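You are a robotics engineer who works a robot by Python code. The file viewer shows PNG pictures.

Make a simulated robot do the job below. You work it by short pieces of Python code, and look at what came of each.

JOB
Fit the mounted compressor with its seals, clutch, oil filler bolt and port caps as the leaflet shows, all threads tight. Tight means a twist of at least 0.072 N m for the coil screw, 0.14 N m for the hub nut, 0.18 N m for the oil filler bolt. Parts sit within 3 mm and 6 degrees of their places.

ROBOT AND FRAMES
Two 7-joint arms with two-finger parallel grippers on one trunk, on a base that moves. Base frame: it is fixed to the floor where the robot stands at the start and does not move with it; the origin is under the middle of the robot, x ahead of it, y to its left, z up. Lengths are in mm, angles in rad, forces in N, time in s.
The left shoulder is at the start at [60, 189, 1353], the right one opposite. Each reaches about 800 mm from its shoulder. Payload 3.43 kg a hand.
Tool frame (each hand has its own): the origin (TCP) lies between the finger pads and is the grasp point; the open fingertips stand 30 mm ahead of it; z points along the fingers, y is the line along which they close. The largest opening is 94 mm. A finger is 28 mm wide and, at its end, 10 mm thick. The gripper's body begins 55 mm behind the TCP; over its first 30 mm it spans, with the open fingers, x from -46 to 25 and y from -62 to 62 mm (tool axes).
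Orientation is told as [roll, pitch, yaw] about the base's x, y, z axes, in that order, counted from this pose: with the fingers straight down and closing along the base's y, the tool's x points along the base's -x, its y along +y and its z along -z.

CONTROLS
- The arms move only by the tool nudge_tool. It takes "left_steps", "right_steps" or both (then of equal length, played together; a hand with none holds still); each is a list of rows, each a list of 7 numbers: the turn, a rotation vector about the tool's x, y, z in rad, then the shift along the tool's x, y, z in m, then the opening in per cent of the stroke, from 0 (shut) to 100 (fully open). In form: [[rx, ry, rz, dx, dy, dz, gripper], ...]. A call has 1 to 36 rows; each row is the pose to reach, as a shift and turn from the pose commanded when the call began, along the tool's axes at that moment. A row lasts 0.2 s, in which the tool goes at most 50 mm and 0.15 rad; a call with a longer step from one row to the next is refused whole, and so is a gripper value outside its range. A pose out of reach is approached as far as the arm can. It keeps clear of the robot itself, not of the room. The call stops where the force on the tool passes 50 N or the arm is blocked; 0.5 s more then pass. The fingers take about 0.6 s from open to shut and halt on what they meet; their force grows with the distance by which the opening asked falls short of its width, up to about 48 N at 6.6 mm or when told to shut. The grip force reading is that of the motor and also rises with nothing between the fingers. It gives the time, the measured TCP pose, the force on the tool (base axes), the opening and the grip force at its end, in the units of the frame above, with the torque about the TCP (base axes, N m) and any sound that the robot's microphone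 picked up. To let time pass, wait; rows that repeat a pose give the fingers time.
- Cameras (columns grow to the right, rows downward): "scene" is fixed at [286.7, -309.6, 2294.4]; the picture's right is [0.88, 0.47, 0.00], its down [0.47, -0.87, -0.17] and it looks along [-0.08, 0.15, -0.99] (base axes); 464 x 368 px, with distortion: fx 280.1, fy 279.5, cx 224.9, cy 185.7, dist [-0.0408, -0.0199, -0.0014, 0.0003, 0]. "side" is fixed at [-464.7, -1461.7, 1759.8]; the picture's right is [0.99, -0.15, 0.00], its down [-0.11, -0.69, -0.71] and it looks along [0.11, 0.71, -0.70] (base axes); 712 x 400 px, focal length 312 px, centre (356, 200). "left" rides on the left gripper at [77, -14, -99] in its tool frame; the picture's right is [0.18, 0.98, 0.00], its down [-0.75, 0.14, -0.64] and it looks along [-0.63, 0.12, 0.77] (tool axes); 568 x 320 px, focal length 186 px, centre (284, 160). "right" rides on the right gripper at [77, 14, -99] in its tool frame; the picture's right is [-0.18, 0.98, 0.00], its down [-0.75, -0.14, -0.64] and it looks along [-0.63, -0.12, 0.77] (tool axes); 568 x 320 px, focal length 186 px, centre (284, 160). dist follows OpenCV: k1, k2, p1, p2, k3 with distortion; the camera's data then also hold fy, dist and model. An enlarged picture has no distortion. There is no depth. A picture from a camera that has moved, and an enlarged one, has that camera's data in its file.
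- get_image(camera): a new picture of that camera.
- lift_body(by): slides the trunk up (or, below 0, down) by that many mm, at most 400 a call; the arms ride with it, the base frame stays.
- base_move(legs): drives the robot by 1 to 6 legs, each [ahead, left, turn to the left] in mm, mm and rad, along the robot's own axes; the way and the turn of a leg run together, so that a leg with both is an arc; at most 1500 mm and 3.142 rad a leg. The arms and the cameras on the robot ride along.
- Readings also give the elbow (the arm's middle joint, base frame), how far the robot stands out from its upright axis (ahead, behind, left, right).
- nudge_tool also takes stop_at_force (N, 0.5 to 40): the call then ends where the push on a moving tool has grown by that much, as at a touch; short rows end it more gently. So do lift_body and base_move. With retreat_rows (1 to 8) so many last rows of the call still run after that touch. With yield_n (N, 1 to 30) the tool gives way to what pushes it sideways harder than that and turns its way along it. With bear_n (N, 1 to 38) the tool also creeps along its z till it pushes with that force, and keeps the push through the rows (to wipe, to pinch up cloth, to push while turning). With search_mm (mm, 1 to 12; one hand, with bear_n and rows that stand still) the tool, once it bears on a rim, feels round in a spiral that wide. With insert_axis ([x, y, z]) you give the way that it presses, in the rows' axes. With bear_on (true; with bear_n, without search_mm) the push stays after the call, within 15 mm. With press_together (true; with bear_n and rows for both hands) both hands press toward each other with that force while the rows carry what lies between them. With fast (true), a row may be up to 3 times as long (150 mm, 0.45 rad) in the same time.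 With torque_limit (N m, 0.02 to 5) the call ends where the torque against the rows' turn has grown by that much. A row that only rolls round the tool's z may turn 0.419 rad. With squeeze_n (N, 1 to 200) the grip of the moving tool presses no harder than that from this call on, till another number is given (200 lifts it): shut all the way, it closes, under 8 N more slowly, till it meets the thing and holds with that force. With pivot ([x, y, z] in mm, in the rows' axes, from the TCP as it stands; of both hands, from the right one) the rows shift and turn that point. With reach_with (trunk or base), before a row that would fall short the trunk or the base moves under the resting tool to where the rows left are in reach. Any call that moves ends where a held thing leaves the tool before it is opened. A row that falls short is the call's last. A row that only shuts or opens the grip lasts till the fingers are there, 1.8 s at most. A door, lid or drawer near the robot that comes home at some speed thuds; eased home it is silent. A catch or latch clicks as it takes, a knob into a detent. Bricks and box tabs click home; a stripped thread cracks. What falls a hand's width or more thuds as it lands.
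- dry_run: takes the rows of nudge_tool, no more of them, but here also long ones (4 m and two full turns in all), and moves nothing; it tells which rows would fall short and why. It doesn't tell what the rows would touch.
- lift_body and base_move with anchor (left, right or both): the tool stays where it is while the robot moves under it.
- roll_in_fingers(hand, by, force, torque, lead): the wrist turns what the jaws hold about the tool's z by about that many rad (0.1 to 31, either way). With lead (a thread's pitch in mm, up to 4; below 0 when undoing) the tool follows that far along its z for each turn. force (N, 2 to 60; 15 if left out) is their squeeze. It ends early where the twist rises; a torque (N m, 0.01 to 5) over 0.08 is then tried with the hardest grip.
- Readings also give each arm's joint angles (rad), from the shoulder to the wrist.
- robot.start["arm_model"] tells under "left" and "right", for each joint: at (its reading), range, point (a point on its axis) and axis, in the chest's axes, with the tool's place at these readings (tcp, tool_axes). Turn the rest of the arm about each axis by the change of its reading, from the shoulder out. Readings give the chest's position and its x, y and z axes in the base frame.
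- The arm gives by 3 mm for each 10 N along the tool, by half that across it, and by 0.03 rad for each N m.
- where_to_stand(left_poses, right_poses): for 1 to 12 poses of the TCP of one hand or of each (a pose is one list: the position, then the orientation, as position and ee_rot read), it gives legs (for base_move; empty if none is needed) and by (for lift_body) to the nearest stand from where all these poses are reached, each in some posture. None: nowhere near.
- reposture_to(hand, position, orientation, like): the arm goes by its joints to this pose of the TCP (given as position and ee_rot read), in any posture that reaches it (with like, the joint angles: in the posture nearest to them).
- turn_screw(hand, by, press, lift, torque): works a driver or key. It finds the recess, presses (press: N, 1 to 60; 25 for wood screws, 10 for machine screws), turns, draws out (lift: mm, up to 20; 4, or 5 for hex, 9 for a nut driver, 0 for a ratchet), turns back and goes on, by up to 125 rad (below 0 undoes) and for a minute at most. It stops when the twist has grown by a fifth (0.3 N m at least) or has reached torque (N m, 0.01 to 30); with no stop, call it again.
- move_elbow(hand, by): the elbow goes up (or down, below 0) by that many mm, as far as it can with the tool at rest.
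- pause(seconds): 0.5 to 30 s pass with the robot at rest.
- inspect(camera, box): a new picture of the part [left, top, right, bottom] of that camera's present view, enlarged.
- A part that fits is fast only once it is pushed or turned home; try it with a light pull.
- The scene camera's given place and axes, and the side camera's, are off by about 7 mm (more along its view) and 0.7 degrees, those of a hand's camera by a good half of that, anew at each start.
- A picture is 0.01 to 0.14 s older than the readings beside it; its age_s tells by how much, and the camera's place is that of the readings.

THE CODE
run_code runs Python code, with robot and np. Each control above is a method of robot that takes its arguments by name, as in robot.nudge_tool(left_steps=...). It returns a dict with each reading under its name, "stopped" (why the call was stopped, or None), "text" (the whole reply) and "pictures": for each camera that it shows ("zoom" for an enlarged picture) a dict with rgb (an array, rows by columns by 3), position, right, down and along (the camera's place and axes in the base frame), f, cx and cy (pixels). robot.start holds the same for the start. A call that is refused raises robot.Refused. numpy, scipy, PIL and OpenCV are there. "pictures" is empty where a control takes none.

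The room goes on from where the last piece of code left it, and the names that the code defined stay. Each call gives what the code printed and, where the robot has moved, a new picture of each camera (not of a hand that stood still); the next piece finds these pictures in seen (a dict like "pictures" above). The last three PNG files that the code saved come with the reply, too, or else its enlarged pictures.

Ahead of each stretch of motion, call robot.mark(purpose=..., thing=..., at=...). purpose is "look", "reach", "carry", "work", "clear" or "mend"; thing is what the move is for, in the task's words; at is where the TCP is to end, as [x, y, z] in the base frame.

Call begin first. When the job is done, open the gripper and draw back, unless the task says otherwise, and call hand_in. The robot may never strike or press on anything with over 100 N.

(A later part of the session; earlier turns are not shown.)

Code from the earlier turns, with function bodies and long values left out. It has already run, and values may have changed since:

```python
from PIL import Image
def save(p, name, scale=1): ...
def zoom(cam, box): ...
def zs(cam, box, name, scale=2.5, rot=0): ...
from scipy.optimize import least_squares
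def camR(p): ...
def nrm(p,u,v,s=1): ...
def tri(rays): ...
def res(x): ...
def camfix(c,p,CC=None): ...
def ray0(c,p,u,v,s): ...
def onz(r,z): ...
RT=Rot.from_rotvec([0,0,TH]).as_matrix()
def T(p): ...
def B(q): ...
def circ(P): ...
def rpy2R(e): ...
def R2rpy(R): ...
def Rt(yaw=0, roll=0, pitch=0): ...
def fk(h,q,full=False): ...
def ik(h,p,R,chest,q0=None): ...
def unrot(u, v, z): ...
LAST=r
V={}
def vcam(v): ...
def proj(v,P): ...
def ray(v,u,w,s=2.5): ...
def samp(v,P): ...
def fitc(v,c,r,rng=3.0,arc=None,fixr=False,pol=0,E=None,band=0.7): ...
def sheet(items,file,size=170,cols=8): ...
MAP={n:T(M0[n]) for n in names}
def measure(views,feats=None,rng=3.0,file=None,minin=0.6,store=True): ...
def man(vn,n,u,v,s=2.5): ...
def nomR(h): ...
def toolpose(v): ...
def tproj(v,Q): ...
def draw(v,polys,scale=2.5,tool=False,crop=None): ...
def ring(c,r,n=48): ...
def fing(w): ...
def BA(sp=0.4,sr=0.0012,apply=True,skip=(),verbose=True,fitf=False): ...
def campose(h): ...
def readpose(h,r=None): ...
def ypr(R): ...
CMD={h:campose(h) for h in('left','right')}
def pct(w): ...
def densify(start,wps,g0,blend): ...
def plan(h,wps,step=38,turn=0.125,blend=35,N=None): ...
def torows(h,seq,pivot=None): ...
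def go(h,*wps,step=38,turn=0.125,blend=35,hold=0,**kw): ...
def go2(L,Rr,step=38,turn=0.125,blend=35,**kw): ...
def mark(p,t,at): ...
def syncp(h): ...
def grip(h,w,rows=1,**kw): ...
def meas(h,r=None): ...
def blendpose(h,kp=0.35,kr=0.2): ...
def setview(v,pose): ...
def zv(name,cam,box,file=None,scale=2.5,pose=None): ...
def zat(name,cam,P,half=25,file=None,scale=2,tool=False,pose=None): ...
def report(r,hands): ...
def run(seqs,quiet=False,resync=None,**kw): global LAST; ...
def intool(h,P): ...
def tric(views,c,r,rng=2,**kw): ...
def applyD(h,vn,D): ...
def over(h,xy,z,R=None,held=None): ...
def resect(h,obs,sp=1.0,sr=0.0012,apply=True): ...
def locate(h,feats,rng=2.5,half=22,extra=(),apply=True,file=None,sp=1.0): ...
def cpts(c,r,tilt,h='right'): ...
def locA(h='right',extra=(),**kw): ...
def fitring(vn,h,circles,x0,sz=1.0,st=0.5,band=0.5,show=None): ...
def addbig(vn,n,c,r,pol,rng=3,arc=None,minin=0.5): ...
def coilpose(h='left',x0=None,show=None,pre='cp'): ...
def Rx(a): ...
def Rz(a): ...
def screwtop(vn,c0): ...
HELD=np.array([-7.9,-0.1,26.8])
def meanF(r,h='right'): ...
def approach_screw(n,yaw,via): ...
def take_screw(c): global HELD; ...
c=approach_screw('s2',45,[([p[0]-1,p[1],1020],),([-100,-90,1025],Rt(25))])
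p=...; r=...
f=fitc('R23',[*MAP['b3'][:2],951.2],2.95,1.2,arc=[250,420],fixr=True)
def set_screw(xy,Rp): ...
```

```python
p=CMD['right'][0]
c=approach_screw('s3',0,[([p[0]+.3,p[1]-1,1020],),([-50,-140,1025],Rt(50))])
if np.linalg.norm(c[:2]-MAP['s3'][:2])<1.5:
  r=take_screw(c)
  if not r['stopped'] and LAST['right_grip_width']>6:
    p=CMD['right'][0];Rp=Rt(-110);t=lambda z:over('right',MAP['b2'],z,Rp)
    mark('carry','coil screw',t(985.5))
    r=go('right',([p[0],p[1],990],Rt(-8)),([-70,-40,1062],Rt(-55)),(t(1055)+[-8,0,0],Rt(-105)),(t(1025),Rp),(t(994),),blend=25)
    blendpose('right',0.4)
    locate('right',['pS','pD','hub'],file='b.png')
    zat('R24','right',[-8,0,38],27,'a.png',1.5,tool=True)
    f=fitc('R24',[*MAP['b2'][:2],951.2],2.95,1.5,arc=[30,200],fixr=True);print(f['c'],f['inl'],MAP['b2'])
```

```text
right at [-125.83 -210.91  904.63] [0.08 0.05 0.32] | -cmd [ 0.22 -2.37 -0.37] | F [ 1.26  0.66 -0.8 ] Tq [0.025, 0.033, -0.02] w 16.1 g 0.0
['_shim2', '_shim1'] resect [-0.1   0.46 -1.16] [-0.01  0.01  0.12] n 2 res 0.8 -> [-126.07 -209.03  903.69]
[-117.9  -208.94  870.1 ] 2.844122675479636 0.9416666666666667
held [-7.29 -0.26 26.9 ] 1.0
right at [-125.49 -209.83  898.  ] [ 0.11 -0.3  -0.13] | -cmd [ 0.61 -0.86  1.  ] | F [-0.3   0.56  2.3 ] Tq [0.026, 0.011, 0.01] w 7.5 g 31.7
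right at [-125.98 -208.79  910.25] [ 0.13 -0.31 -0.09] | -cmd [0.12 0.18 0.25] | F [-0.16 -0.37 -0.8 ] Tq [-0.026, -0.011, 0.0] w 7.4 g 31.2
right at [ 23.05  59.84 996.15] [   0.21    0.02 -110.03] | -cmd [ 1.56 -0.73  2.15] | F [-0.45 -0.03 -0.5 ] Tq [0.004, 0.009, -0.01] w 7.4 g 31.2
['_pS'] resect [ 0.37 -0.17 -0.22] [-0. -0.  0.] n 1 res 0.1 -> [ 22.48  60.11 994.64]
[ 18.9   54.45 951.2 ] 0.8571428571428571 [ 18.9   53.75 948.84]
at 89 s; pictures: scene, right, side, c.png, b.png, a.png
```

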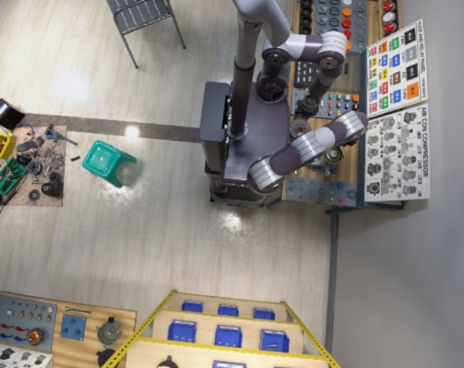

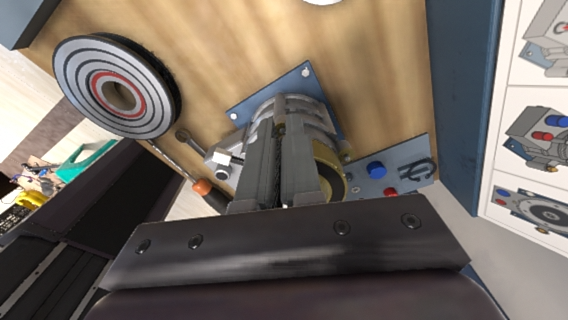

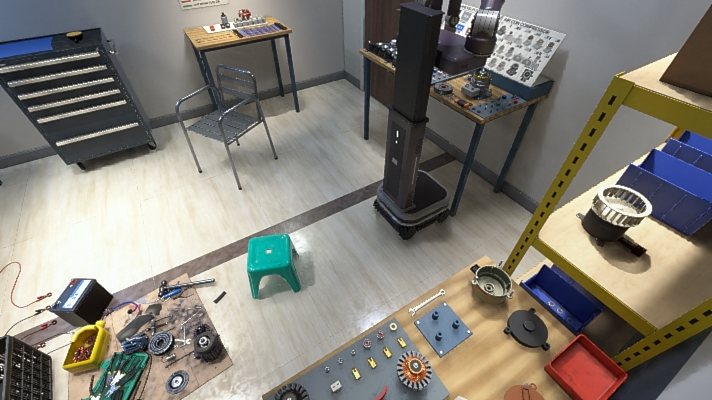

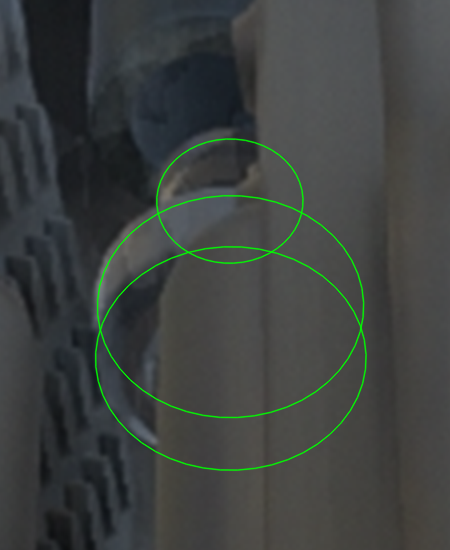

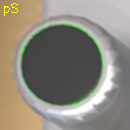

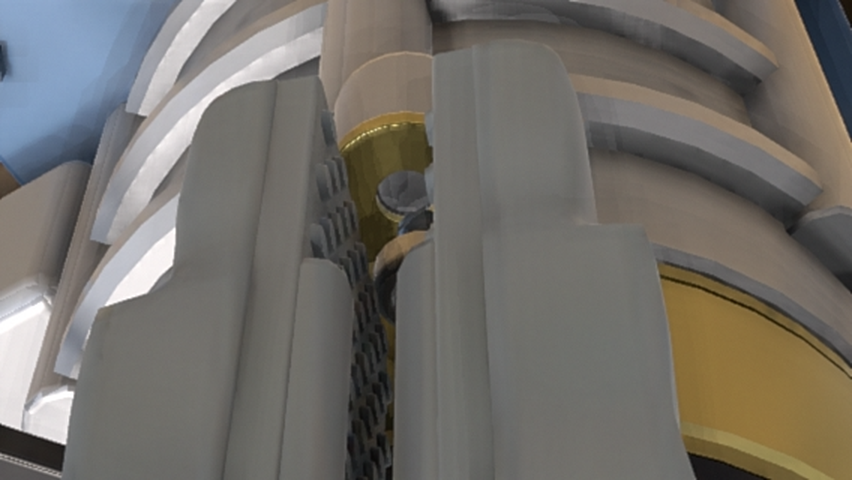

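```python
set_screw(np.array([18.85,54.0]),Rt(-110))
```

```text
right at [ 21.45  60.38 987.46] [   0.23   -0.03 -110.04] | -cmd [ 0.02 -0.44  6.46] | F [ 0.23  0.55 -0.1 ] Tq [0.055, -0.023, 0.04] w 7.4 g 31.3
NOTE stopped in row 7 (right hand): the force on the tool changed by as much as was asked; the commanded pose now lies on the row's line, as far along as the tool got ["stopped in row 7 (right hand): the force on the tool changed by as much as was asked; the commanded pose now lies on the row's line, as far along as the tool got"]
['_pS'] resect [ 0.05  0.72 -0.48] [ 0.   -0.   -0.01] n 1 res 0.1 -> [ 21.5   61.1  986.98]
at 91 s; pictures: scene, right, side, a.png
```

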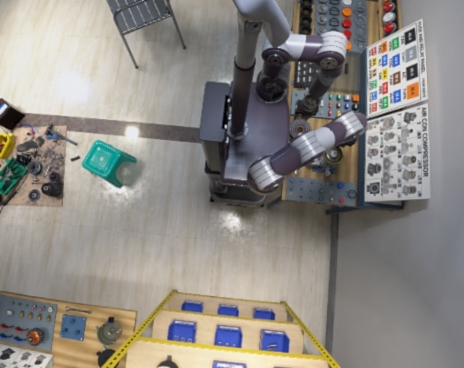

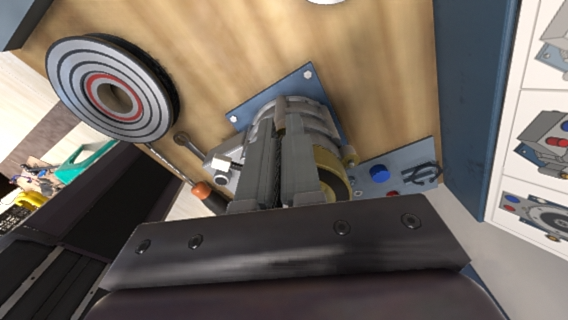

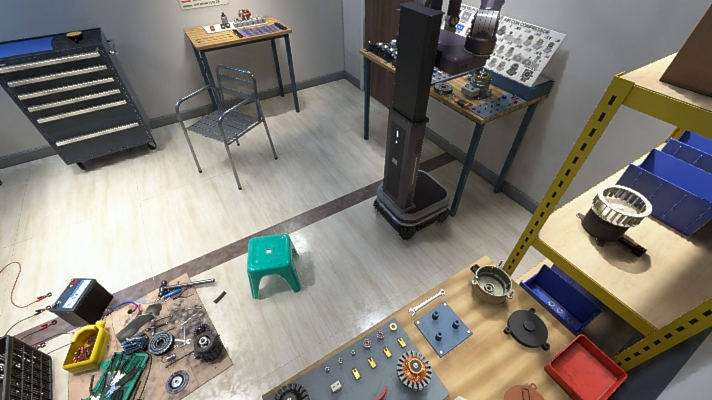

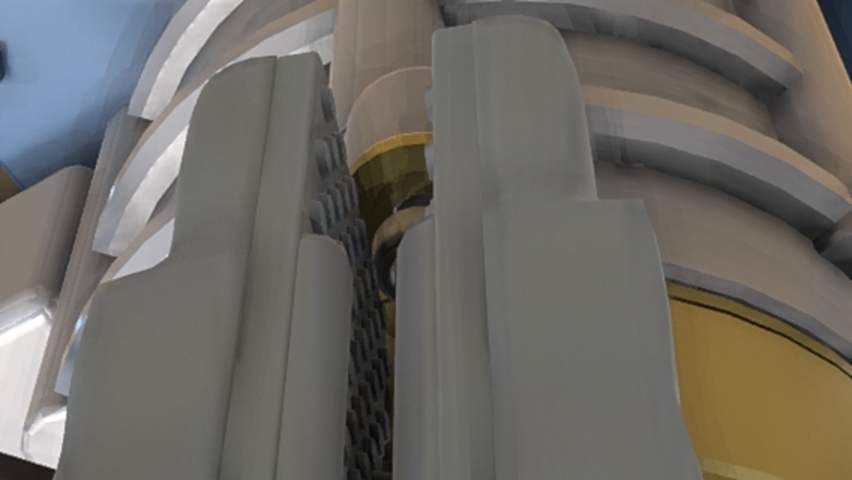

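```python
p,R=CMD['right']
mark('work','coil screw',p)
r=run({'right':[(p+[0,0,-2.2],R,0.)]*4});print(meanF(r))
pc=CMD['right'];CMD['right']=(p-[0,0,0.7],R);locate('right',['pS'])
zat('sc','right',[-8,0,34],27,'a.png',1.5,tool=True);pt=CMD['right'];CMD['right']=pc
```

```text
right at [ 21.49  60.48 987.43] [   0.25   -0.14 -110.18] | -cmd [-0.01 -0.62  2.65] | F [-0.85 -1.49  5.  ] Tq [-0.142, 0.049, -0.04] w 7.4 g 31.1
[-0.68 -1.7   4.48]
['_pS'] resect [-0.31 -0.14  0.4 ] [-0.  0.  0.] n 1 res 0.1 -> [ 21.19  60.96 986.68]
at 92 s; pictures: scene, side, a.png
```

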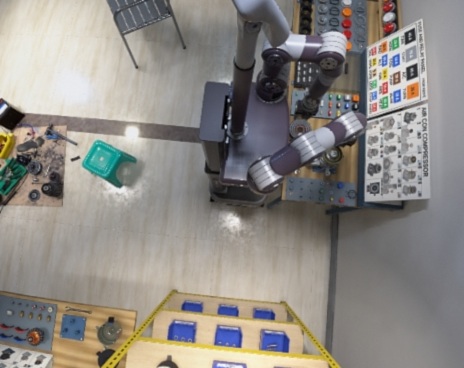

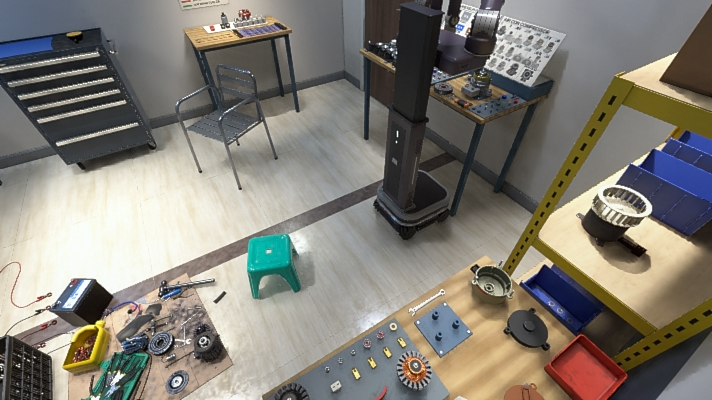

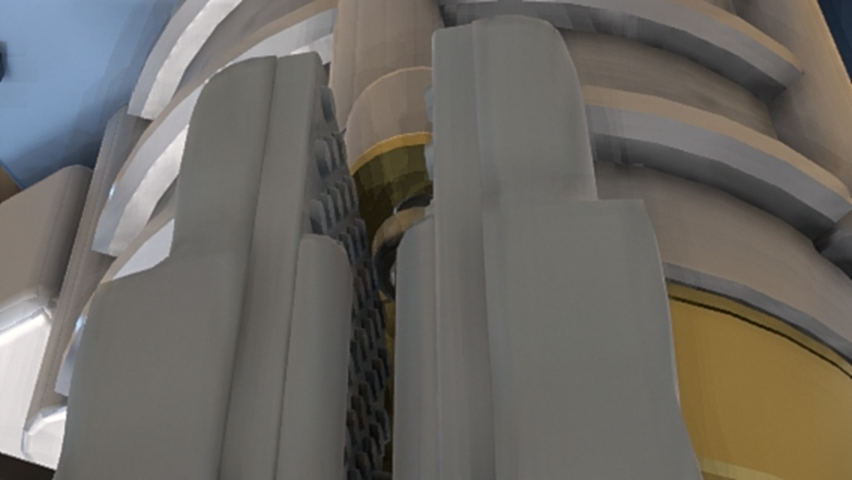

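```python
R=CMD['right'][1];q=CMD['right'][0]+[-0.15,-0.45,1.0]
r=run({'right':[(q,R,0.)]*2+[(q-[0,0,1.2],R,0.)]*4});print(meanF(r))
pc=CMD['right'];CMD['right']=(pc[0]+[0,0,1.0],R);locate('right',['pS'])
zat('sc','right',[-8,0,34],27,'a.png',1.5,tool=True);pt=CMD['right'];CMD['right']=pc
```

```text
right at [ 21.51  60.51 987.36] [   0.24   -0.03 -110.17] | -cmd [ 0.16 -0.14  2.79] | F [-0.35 -0.07  5.9 ] Tq [-0.058, 0.068, -0.03] w 7.4 g 31.2
[-1.24  0.3   4.97]
['_pS'] resect [-0.59  0.07  0.49] [-0.    0.01 -0.  ] n 1 res 0.1 -> [ 20.76  60.72 986.06]
at 93 s; pictures: scene, side, a.png
```

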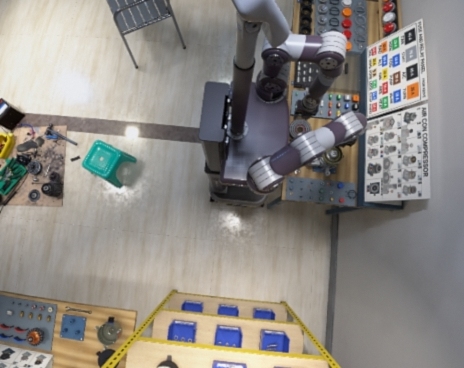

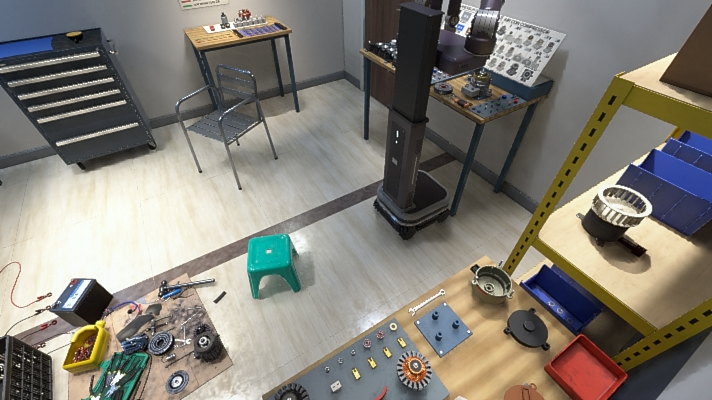

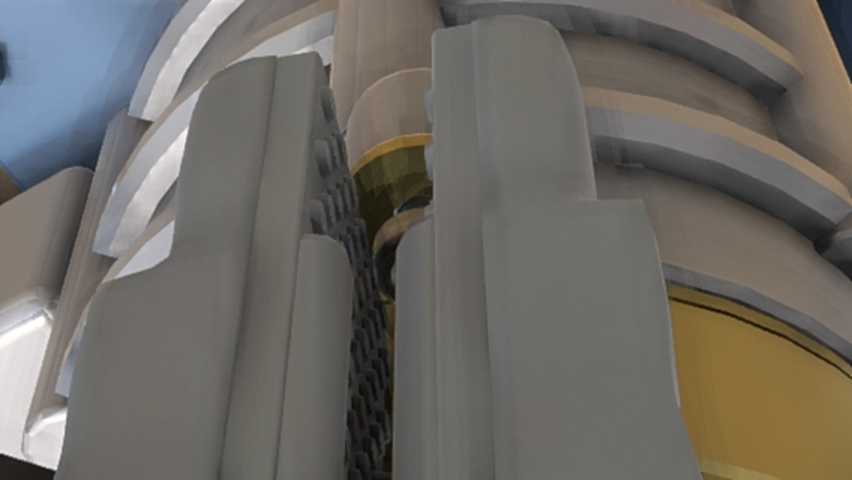

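```python
R=CMD['right'][1];q=CMD['right'][0]+[-0.1,0,2.7]
r=run({'right':[(q,R,0.)]*5});print(meanF(r))
zat('sc','right',[-8,0,34],27,'a.png',1.5,tool=True)
```

```text
right at [ 21.51  60.48 987.45] [   0.21   -0.02 -110.16] | -cmd [ 0.25 -0.16  0.17] | F [-0.31  1.33 -0.8 ] Tq [-0.018, 0.008, -0.02] w 7.4 g 31.3
[-0.5   0.83  0.02]
at 94 s; pictures: scene, side, a.png
```

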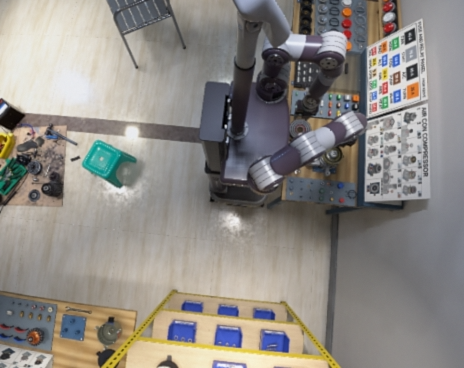

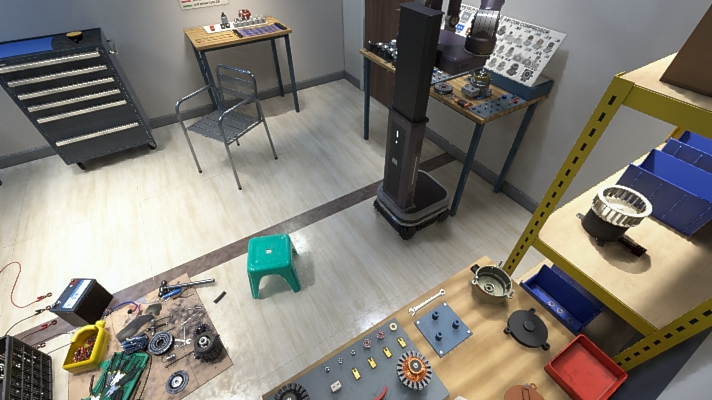

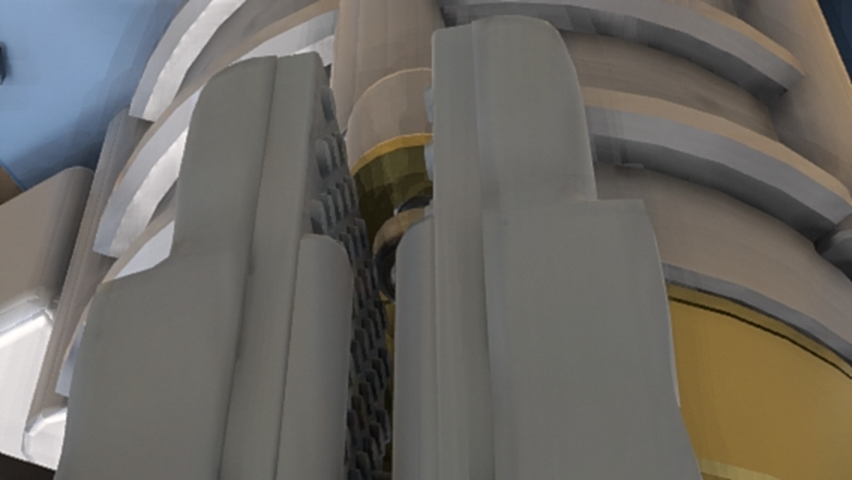

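```python
q=CMD['right'][0]+[0,0.1,1.2]
r=run({'right':[(q,R,0.)]*5});print(meanF(r))
zat('sc','right',[-8,0,34],27,'a.png',1.5,tool=True)
```

```text
right at [ 21.54  60.49 987.48] [   0.23    0.05 -110.1 ] | -cmd [ 0.29 -0.26 -1.  ] | F [ 0.3  0.2 -3.1] Tq [0.072, -0.009, 0.0] w 7.4 g 31.0
[-0.25  0.88 -2.96]
at 95 s; pictures: scene, side, a.png
```

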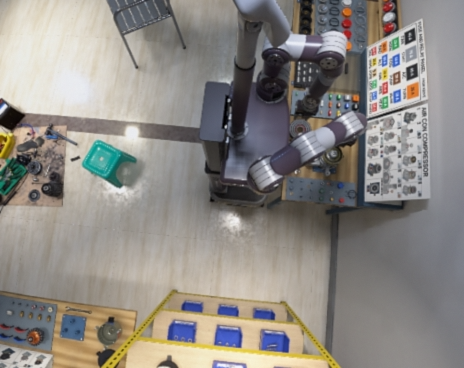

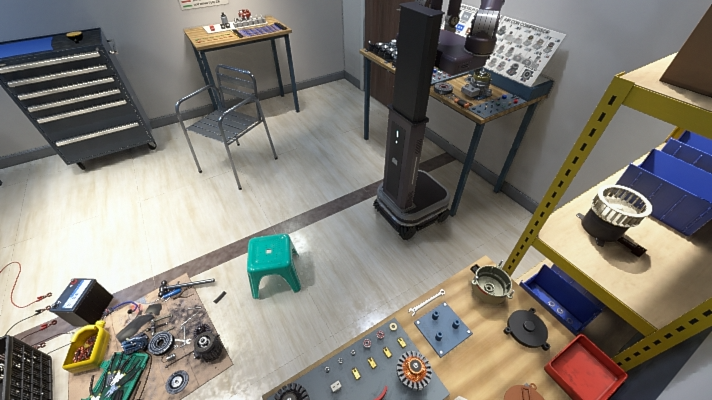

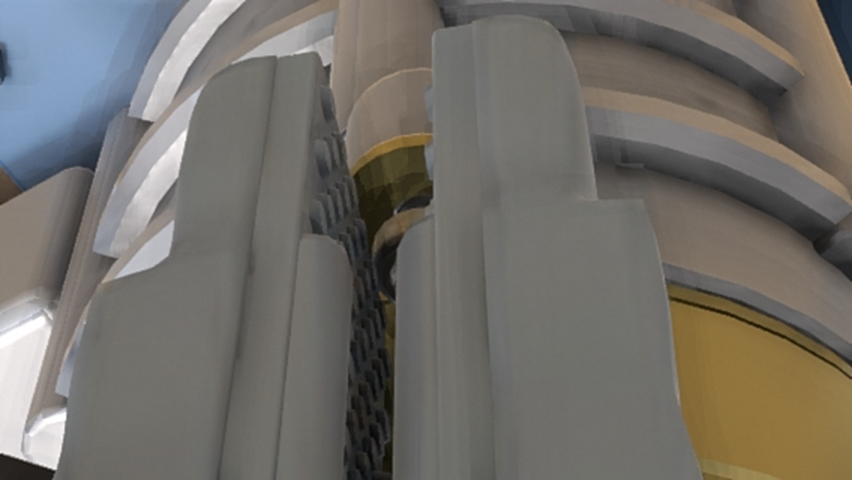

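```python
p,R=CMD['right'];mark('clear','coil screw',[-80,-170,1170])
r=run({'right':[(p-[0,0,1.2],R,pct(16))]*2},quiet=True)
zat('sc','right',[-8,0,34],27,'b.png',1.2,tool=True)
mark('reach','screwdriver',[-191,-17,883])
r=go2([([-188,110,1040],Rt(-90),pct(42)),([-190,40,1000],Rt(-90)),([-191,-17,945],Rt(-90))],
      [([p[0]+.3,p[1]+1,1062],R,pct(16)),([-10,-60,1130],Rt(-60),pct(40)),([-70,-190,1170],Rt(0),pct(52))],blend=25)
blendpose('left',0.5,0.4);blendpose('right',0.5,0.4)
zv('L25','left',[150,0,430,175],'a.png',2.5)
```

```text
left at [-190.07  -17.32  943.98] [ -0.06   0.23 -90.08] | -cmd [ 0.93 -0.32 -1.02] | F [-0.63 -0.71  0.5 ] Tq [-0.038, -0.038, 0.02] w 42.8 g 0.1
right at [ -70.84 -191.04 1170.05] [ 0.23 -0.04 -0.22] | -cmd [-0.84 -1.04  0.05] | F [ 0.86  0.5  -0.4 ] Tq [-0.001, 0.022, -0.01] w 51.5 g 0.1
at 101 s; pictures: scene, right, left, side, b.png, a.png
```

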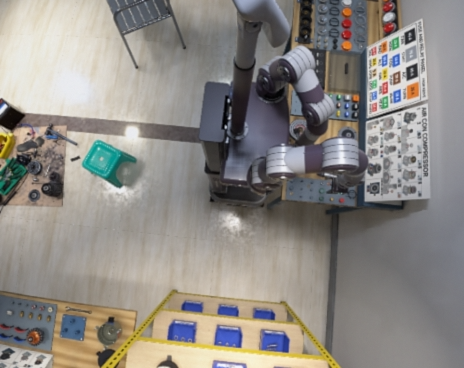

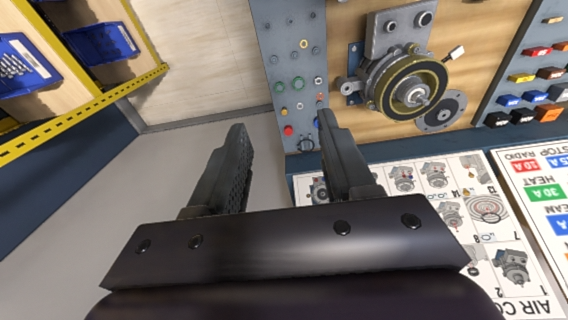

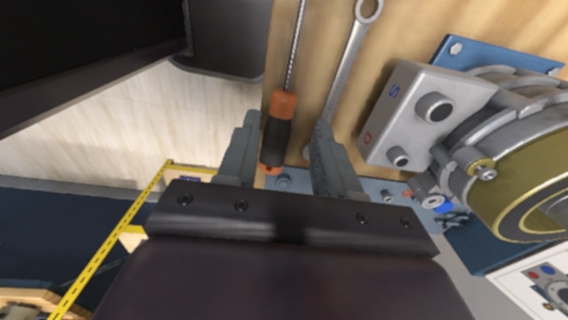

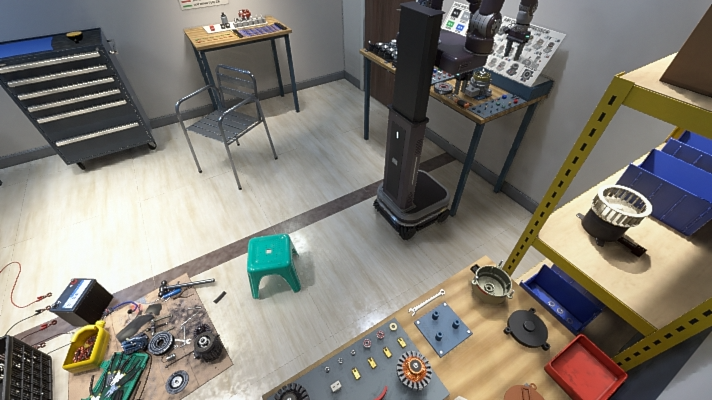

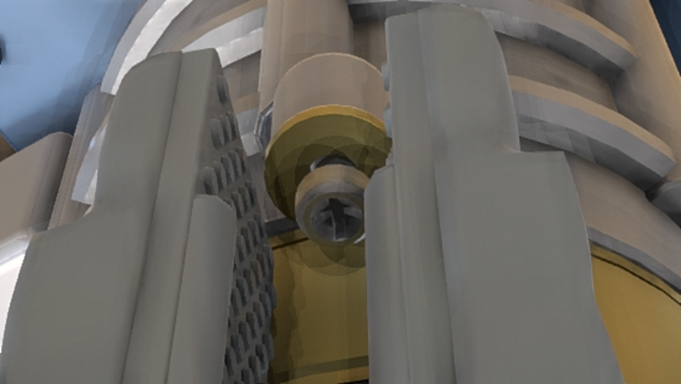

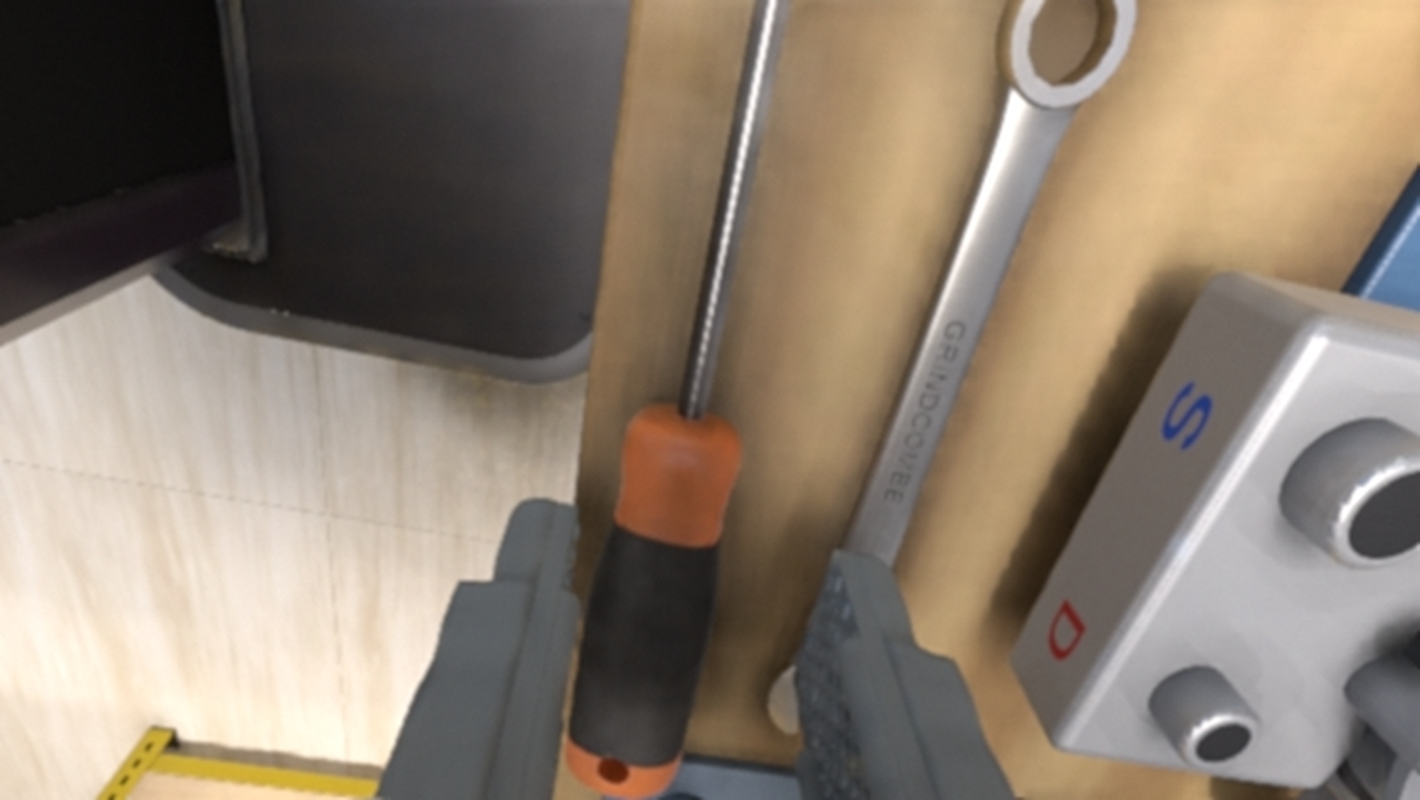

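```python
locate('left',['pS','pD']);setview(V['L25'],CMD['left'])
LN=[('L25',693,410,2.5),('L25',771,5,2.5),('S0b',131,815,3),('S0b',151,515,3),('R0b',247,272,2.5),('R0b',0,421,2.5),('D20',456,668,2),('D20',345,611,2),('L0c',0,365,2.5),('L0c',305,292,2.5),('L0b',1055,340,2.5),('L0b',1415,255,2.5)]
def f(x):
    a=np.array([x[0],0,x[1]]);b=np.array([x[2],100,x[3]]);out=[]
    for vn,u,v,s in LN:
        o,d=ray(vn,u,v,s);n=np.cross(d,b-a);out.append((a-o)@n/np.linalg.norm(n))
    return out
s=least_squares(f,[-191,862,-190,854]);print(s.x,s.fun)
sa=np.array([s.x[0],0,s.x[1]]);sd=np.array([s.x[2],100,s.x[3]])-sa;sd/=np.linalg.norm(sd)
def along(vn,u,v,s):
    o,d=ray(vn,u,v,s);t=np.linalg.lstsq(np.c_[sd,-d],o-sa,rcond=None)[0];return round(t[0],1),round(np.linalg.norm(sa+t[0]*sd-o-t[1]*d),1)
print('tip',along('R0b',347,212,2.5),along('L0c',379,273,2.5),'front',along('L0b',1050,342,2.5),along('S0b',130,820,3),'end',along('L0b',577,452,2.5),along('S0a',110,298,3))
for nm,pts in [('L0b',[(1010,279),(1025,412),(920,305),(948,425),(780,315),(810,477),(632,354),(680,508)]),('L25',[(623,440),(741,450),(615,520),(722,540),(578,650),(709,660),(568,745),(682,765)])]:
    print(nm,[along(nm,u,v,2.5) for u,v in pts])
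print(np.degrees(np.arcsin(sd[2])),np.degrees(np.arcsin(sd[0])))
```

```text
['_pS', '_pD'] resect [ 0.52  0.98 -0.4 ] [ 0.02  0.   -0.01] n 2 res 0.7 -> [-190.02  -16.18  944.09]
[-191.33  858.93 -190.52  854.71] [ 0.37  0.84  0.04 -0.26  0.59  0.18  0.11 -0.1  -0.15 -0.21 -0.56 -0.83]
tip (np.float64(99.8), np.float64(0.7)) (np.float64(99.3), np.float64(0.0)) front (np.float64(-3.6), np.float64(0.7)) (np.float64(-0.3), np.float64(0.2)) end (np.float64(-109.9), np.float64(0.0)) (np.float64(-106.1), np.float64(0.5))
L0b [(np.float64(-8.6), np.float64(12.7)), (np.float64(-12.3), np.float64(12.9)), (np.float64(-28.5), np.float64(11.9)), (np.float64(-29.3), np.float64(11.8)), (np.float64(-57.9), np.float64(16.4)), (np.float64(-61.7), np.float64(15.6)), (np.float64(-91.1), np.float64(15.8)), (np.float64(-91.7), np.float64(15.7))]
L25 [(np.float64(-11.6), np.float64(14.3)), (np.float64(-8.3), np.float64(11.8)), (np.float64(-30.6), np.float64(13.3)), (np.float64(-29.9), np.float64(12.4)), (np.float64(-67.7), np.float64(17.5)), (np.float64(-62.8), np.float64(16.4)), (np.float64(-99.7), np.float64(16.5)), (np.float64(-98.7), np.float64(16.3))]
-2.4158113885415724 0.4626494743194692
at 101 s; pictures: 573_zoom.png, 575_zoom.png
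```

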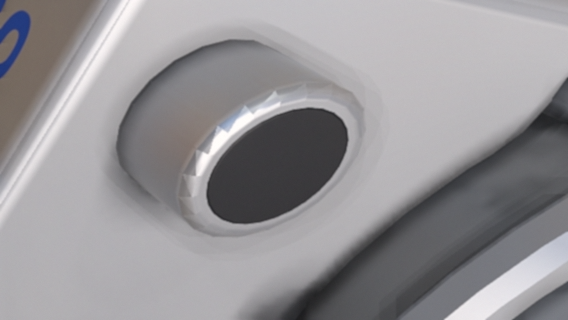

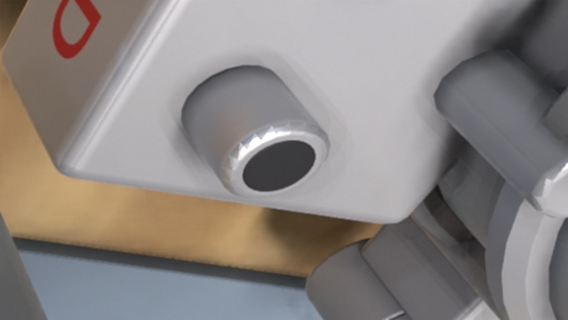

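```python
Rg=Rx(-3.3)@Rt(-90.4);ax0=np.array([-191.4,-14,859.9]);PG=ax0-Rg[:,2]*22.3;print(PG)
mark('reach','screwdriver',PG)
r=go('left',(PG-Rg[:,2]*25,Rg,pct(40)),(PG,Rg),step=22,blend=10)
r=grip('left',0,squeeze_n=200)
SD_PUT=(CMD['left'][0].copy(),CMD['left'][1].copy())
zv('L26','left',[170,0,400,175],'a.png',1.6)
Rh=Rx(-90)@Rt(-90);PH=np.array([-145,2.3,1060.])
wl=[(PG+[0,0,60],Rg),(np.array([-180,-10,1010]),Rx(-35)@Rt(-90)),(PH,Rh)]
sq=plan('left',wl,38,0.125,25);print(len(sq))
d=robot.dry_run(left_steps=torows('left',sq));print(d['text'][:800])
```

```text
[-191.4   -12.72  882.16]
left at [-192.06  -14.12  882.28] [ -0.01  -3.4  -90.25] | -cmd [-0.66 -1.4   0.11] | F [ 0.23  0.55 -0.2 ] Tq [0.0, 0.0, 0.01] w 40.6 g 0.1
left at [-192.21  -13.82  882.64] [ -0.05  -3.35 -90.19] | -cmd [-0.81 -1.1   0.48] | F [ 0.06  0.41 -0.3 ] Tq [0.024, -0.021, -0.02] w 26.2 g 48.1
16
every row is in reach
at 103 s; pictures: scene, left, side, a.png
```

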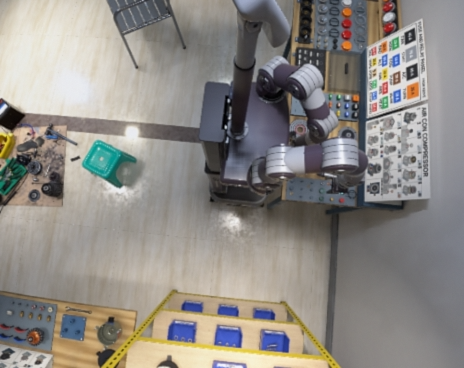

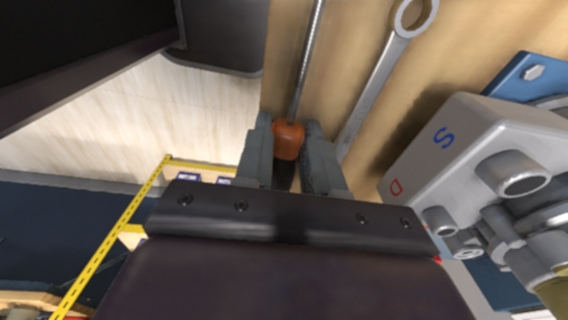

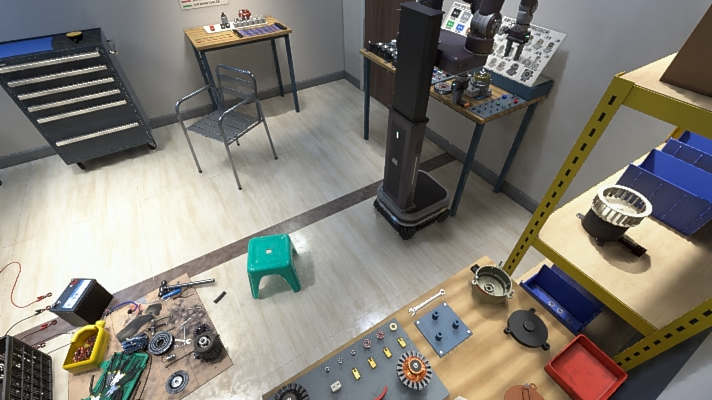

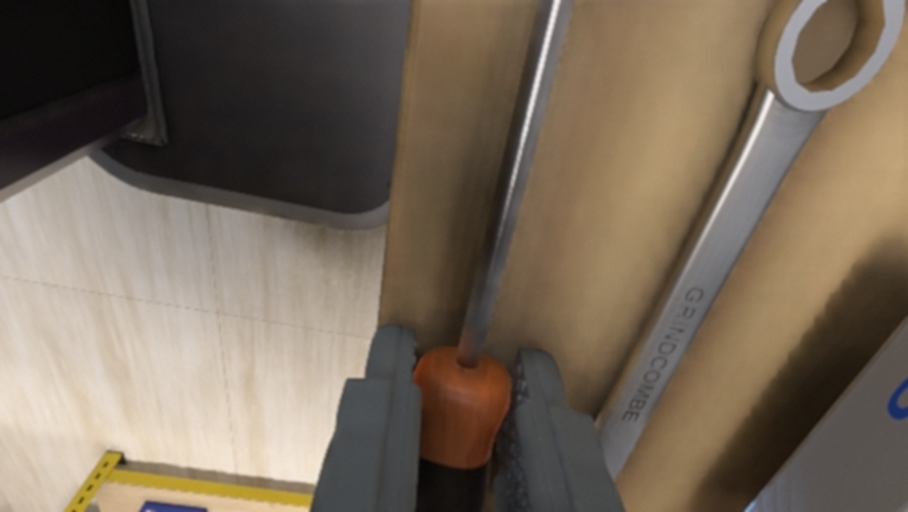

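```python
mark('carry','screwdriver',PH)
pr=CMD['right'][0]
r=go2(wl,[(pr+[0,5,35],Rt(0)),([-130,-70,1205],),([-145,-20,1205],Rt(0),pct(50))],blend=25)
blendpose('left',0.5,0.4);blendpose('right',0.5,0.4)
zat('R27','right',[0,0,90],60,'a.png',2.5,tool=True);zat('D27','side',[-145,-20,1060],45,'b.png',1.5)
print(LAST['left_joint angles'],LAST['right_joint angles'])
```

```text
left at [-145.66    1.37 1059.75] [  84.08  -89.91 -174.13] | -cmd [-0.66 -0.93 -0.25] | F [ 0.2   0.46 -0.4 ] Tq [0.016, 0.037, 0.02] w 26.2 g 47.9
right at [-144.19  -20.14 1204.94] [ 0.17  0.36 -0.33] | -cmd [ 0.81 -0.14 -0.06] | F [ 0.48 -1.18  0.2 ] Tq [-0.033, 0.025, -0.02] w 50.4 g 0.0
[0.178, 1.056, 0.958, 1.428, -1.735, -1.52, -0.298] [-0.712, 0.047, 0.522, 2.032, 0.01, 0.543, 0.702]
at 107 s; pictures: scene, right, left, side, a.png, b.png
```

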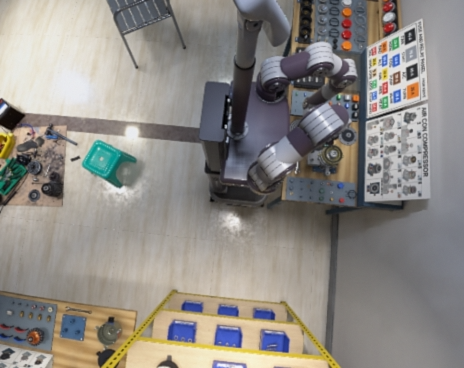

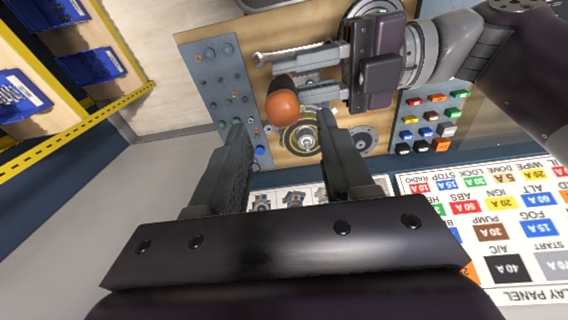

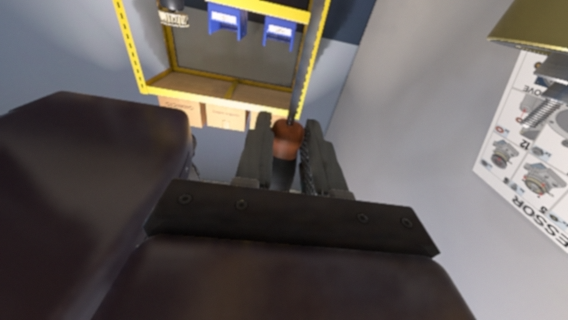

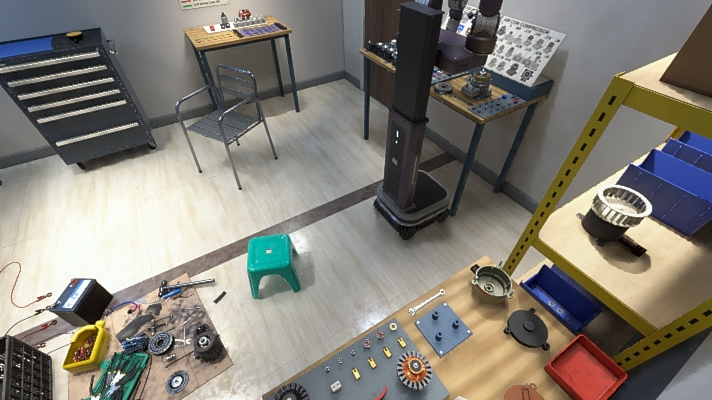

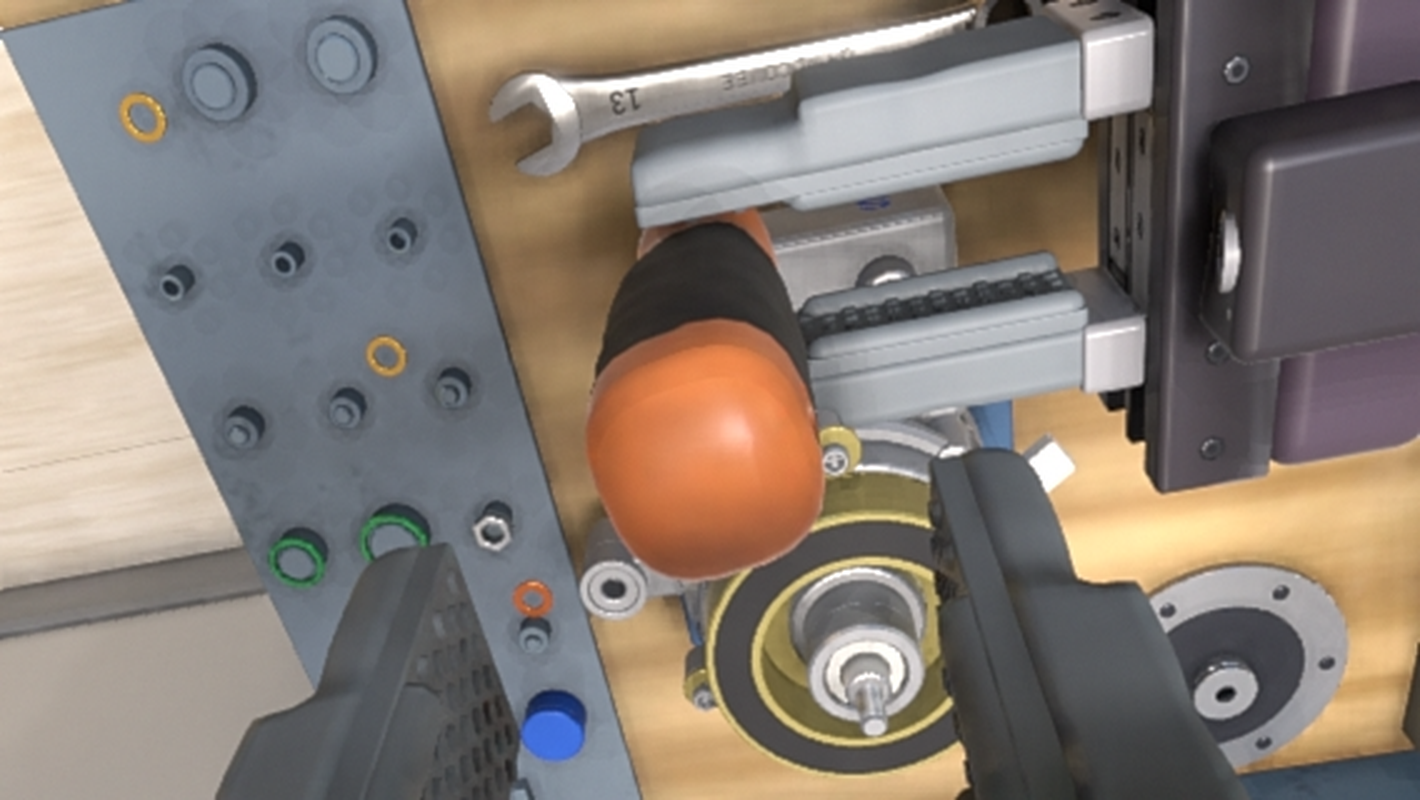

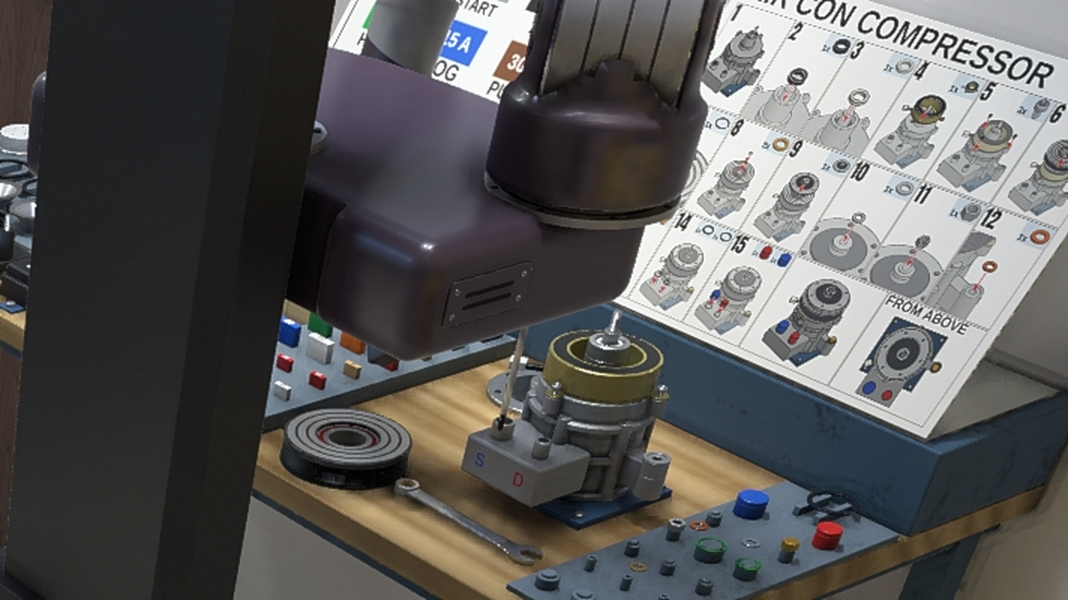

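```python
locate('right',['shim1','shim2','cu','hub','oil']);setview(V['R27'],CMD['right'])
for z in(1140,1146): print(onz(ray('R27',706,452),z))
print('collar',onz(ray('R27',706,262),1060))
axl=CMD['left'][0]+CMD['left'][1]@[0,0,22.3];print(axl)
print(onz(ray('D27',502,432,1.5),946.5))
```

```text
['_shim1', '_shim2', '_cu', '_hub', '_oil'] resect [-0.97  1.02 -0.37] [ 0.04  0.01 -0.12] n 5 res 0.9 -> [-145.56  -19.04 1204.6 ]
[-149.08  -18.73 1140.  ]
[-151.77  -18.18 1146.  ]
collar [-149.25  -18.99 1060.  ]
[-145.34  -20.47 1059.88]
[-145.99  -23.2   946.5 ]
at 107 s; pictures: 599_zoom.png, 601_zoom.png, 603_zoom.png
```

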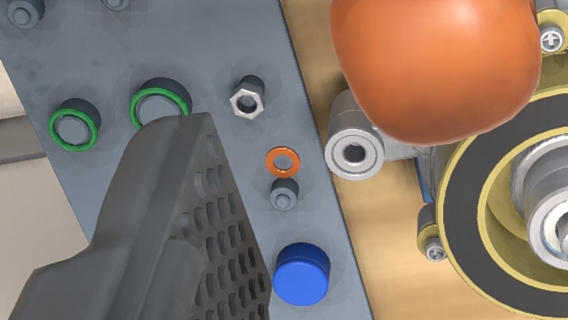

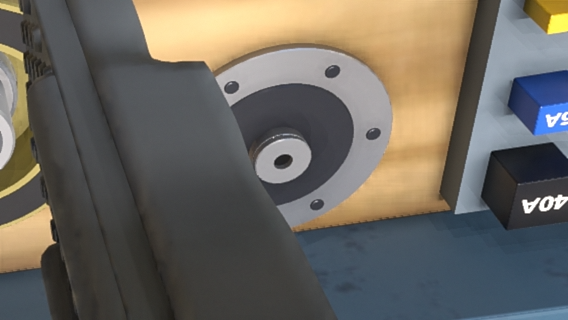

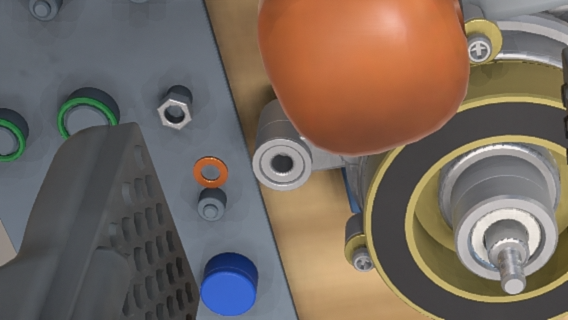

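```python
print('band near',onz(ray('R27',712,321),1137.5),'sides',onz(ray('R27',590,420),1137.5),onz(ray('R27',818,430),1137.5))
print('left near finger tip corner',onz(ray('R27',638,228),1074),'outer',onz(ray('R27',634,165),1074),'far finger root',onz(ray('R27',1085,325),1074),'near root',onz(ray('R27',1085,137),1074))
zv('L27','left',[200,0,400,175],'a.png',2)
p,R=toolpose('L27')
for vn,pts,s in [('L26',[(553,5),(470,355)],1.6)]:
    p,R=toolpose(vn)
    for u,v in pts:
        o,d=ray(vn,u,v,s);o=(o-p)@R;d=d@R;print(o+d*(22.3-o[2])/d[2])
```

```text
band near [-164.98  -14.84 1137.5 ] sides [-155.29  -33.19 1137.5 ] [-148.19   -3.69 1137.5 ]
left near finger tip corner [-160.95  -28.31 1074.  ] outer [-170.55  -26.74 1074.  ] far finger root [-130.18   45.64 1074.  ] near root [-160.81   45.67 1074.  ]
[81.49  0.55 22.3 ]
[12.96  0.45 22.3 ]
at 107 s; pictures: a.png
```

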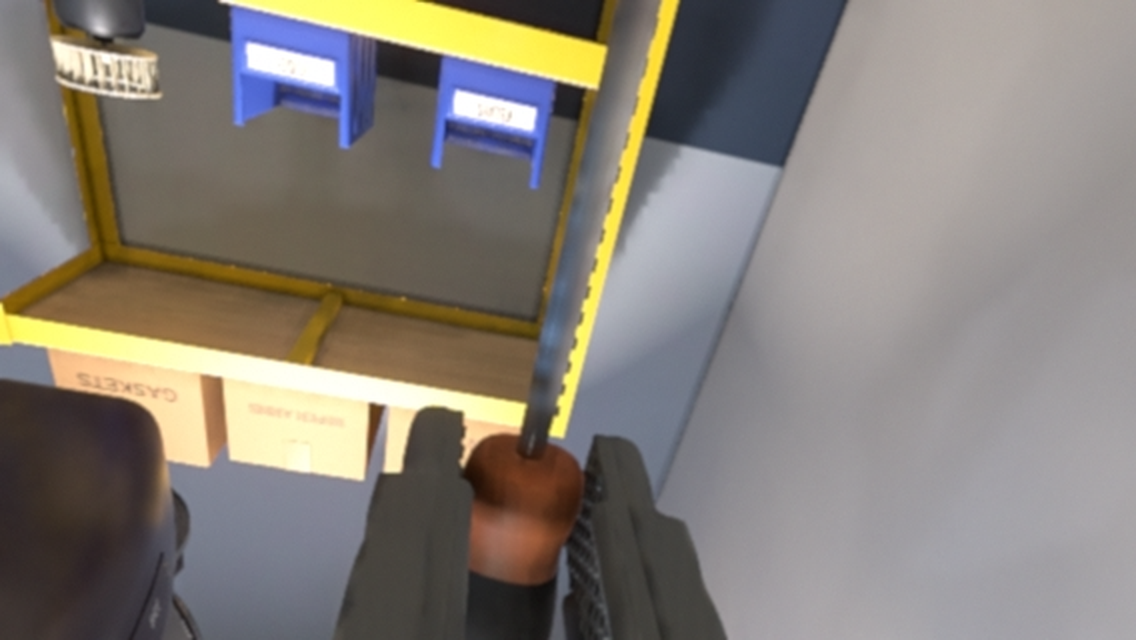

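```python
tg=np.array([-146.3,-19.0,1117])
mark('reach','screwdriver',tg)
r=go('right',(tg+[0,0,60],Rt(0),pct(46)),(tg,),step=25,blend=5)
r=grip('right',0,squeeze_n=200)
print('left F',RT.T@np.array(r['left_ft_force']),r['left_torque'])
HO={h:(CMD[h][0].copy(),CMD[h][1].copy()) for h in CMD}
```

```text
right at [-146.46  -20.56 1117.77] [-0.05  0.22  0.12] | -cmd [-0.16 -1.56  0.77] | F [ 0.17 -0.62 -0.3 ] Tq [0.005, -0.013, -0.03] w 45.4 g 0.0
right at [-144.88  -20.06 1118.24] [0.13 0.13 0.55] | -cmd [ 1.42 -1.06  1.24] | F [-0.35 -0.07 -0.3 ] Tq [-0.076, -0.0, 0.09] w 29.9 g 47.9
left F [-0.25 -1.09  0.  ] [0.12, 0.06, -0.05]
at 110 s; pictures: scene, right, left, side
```

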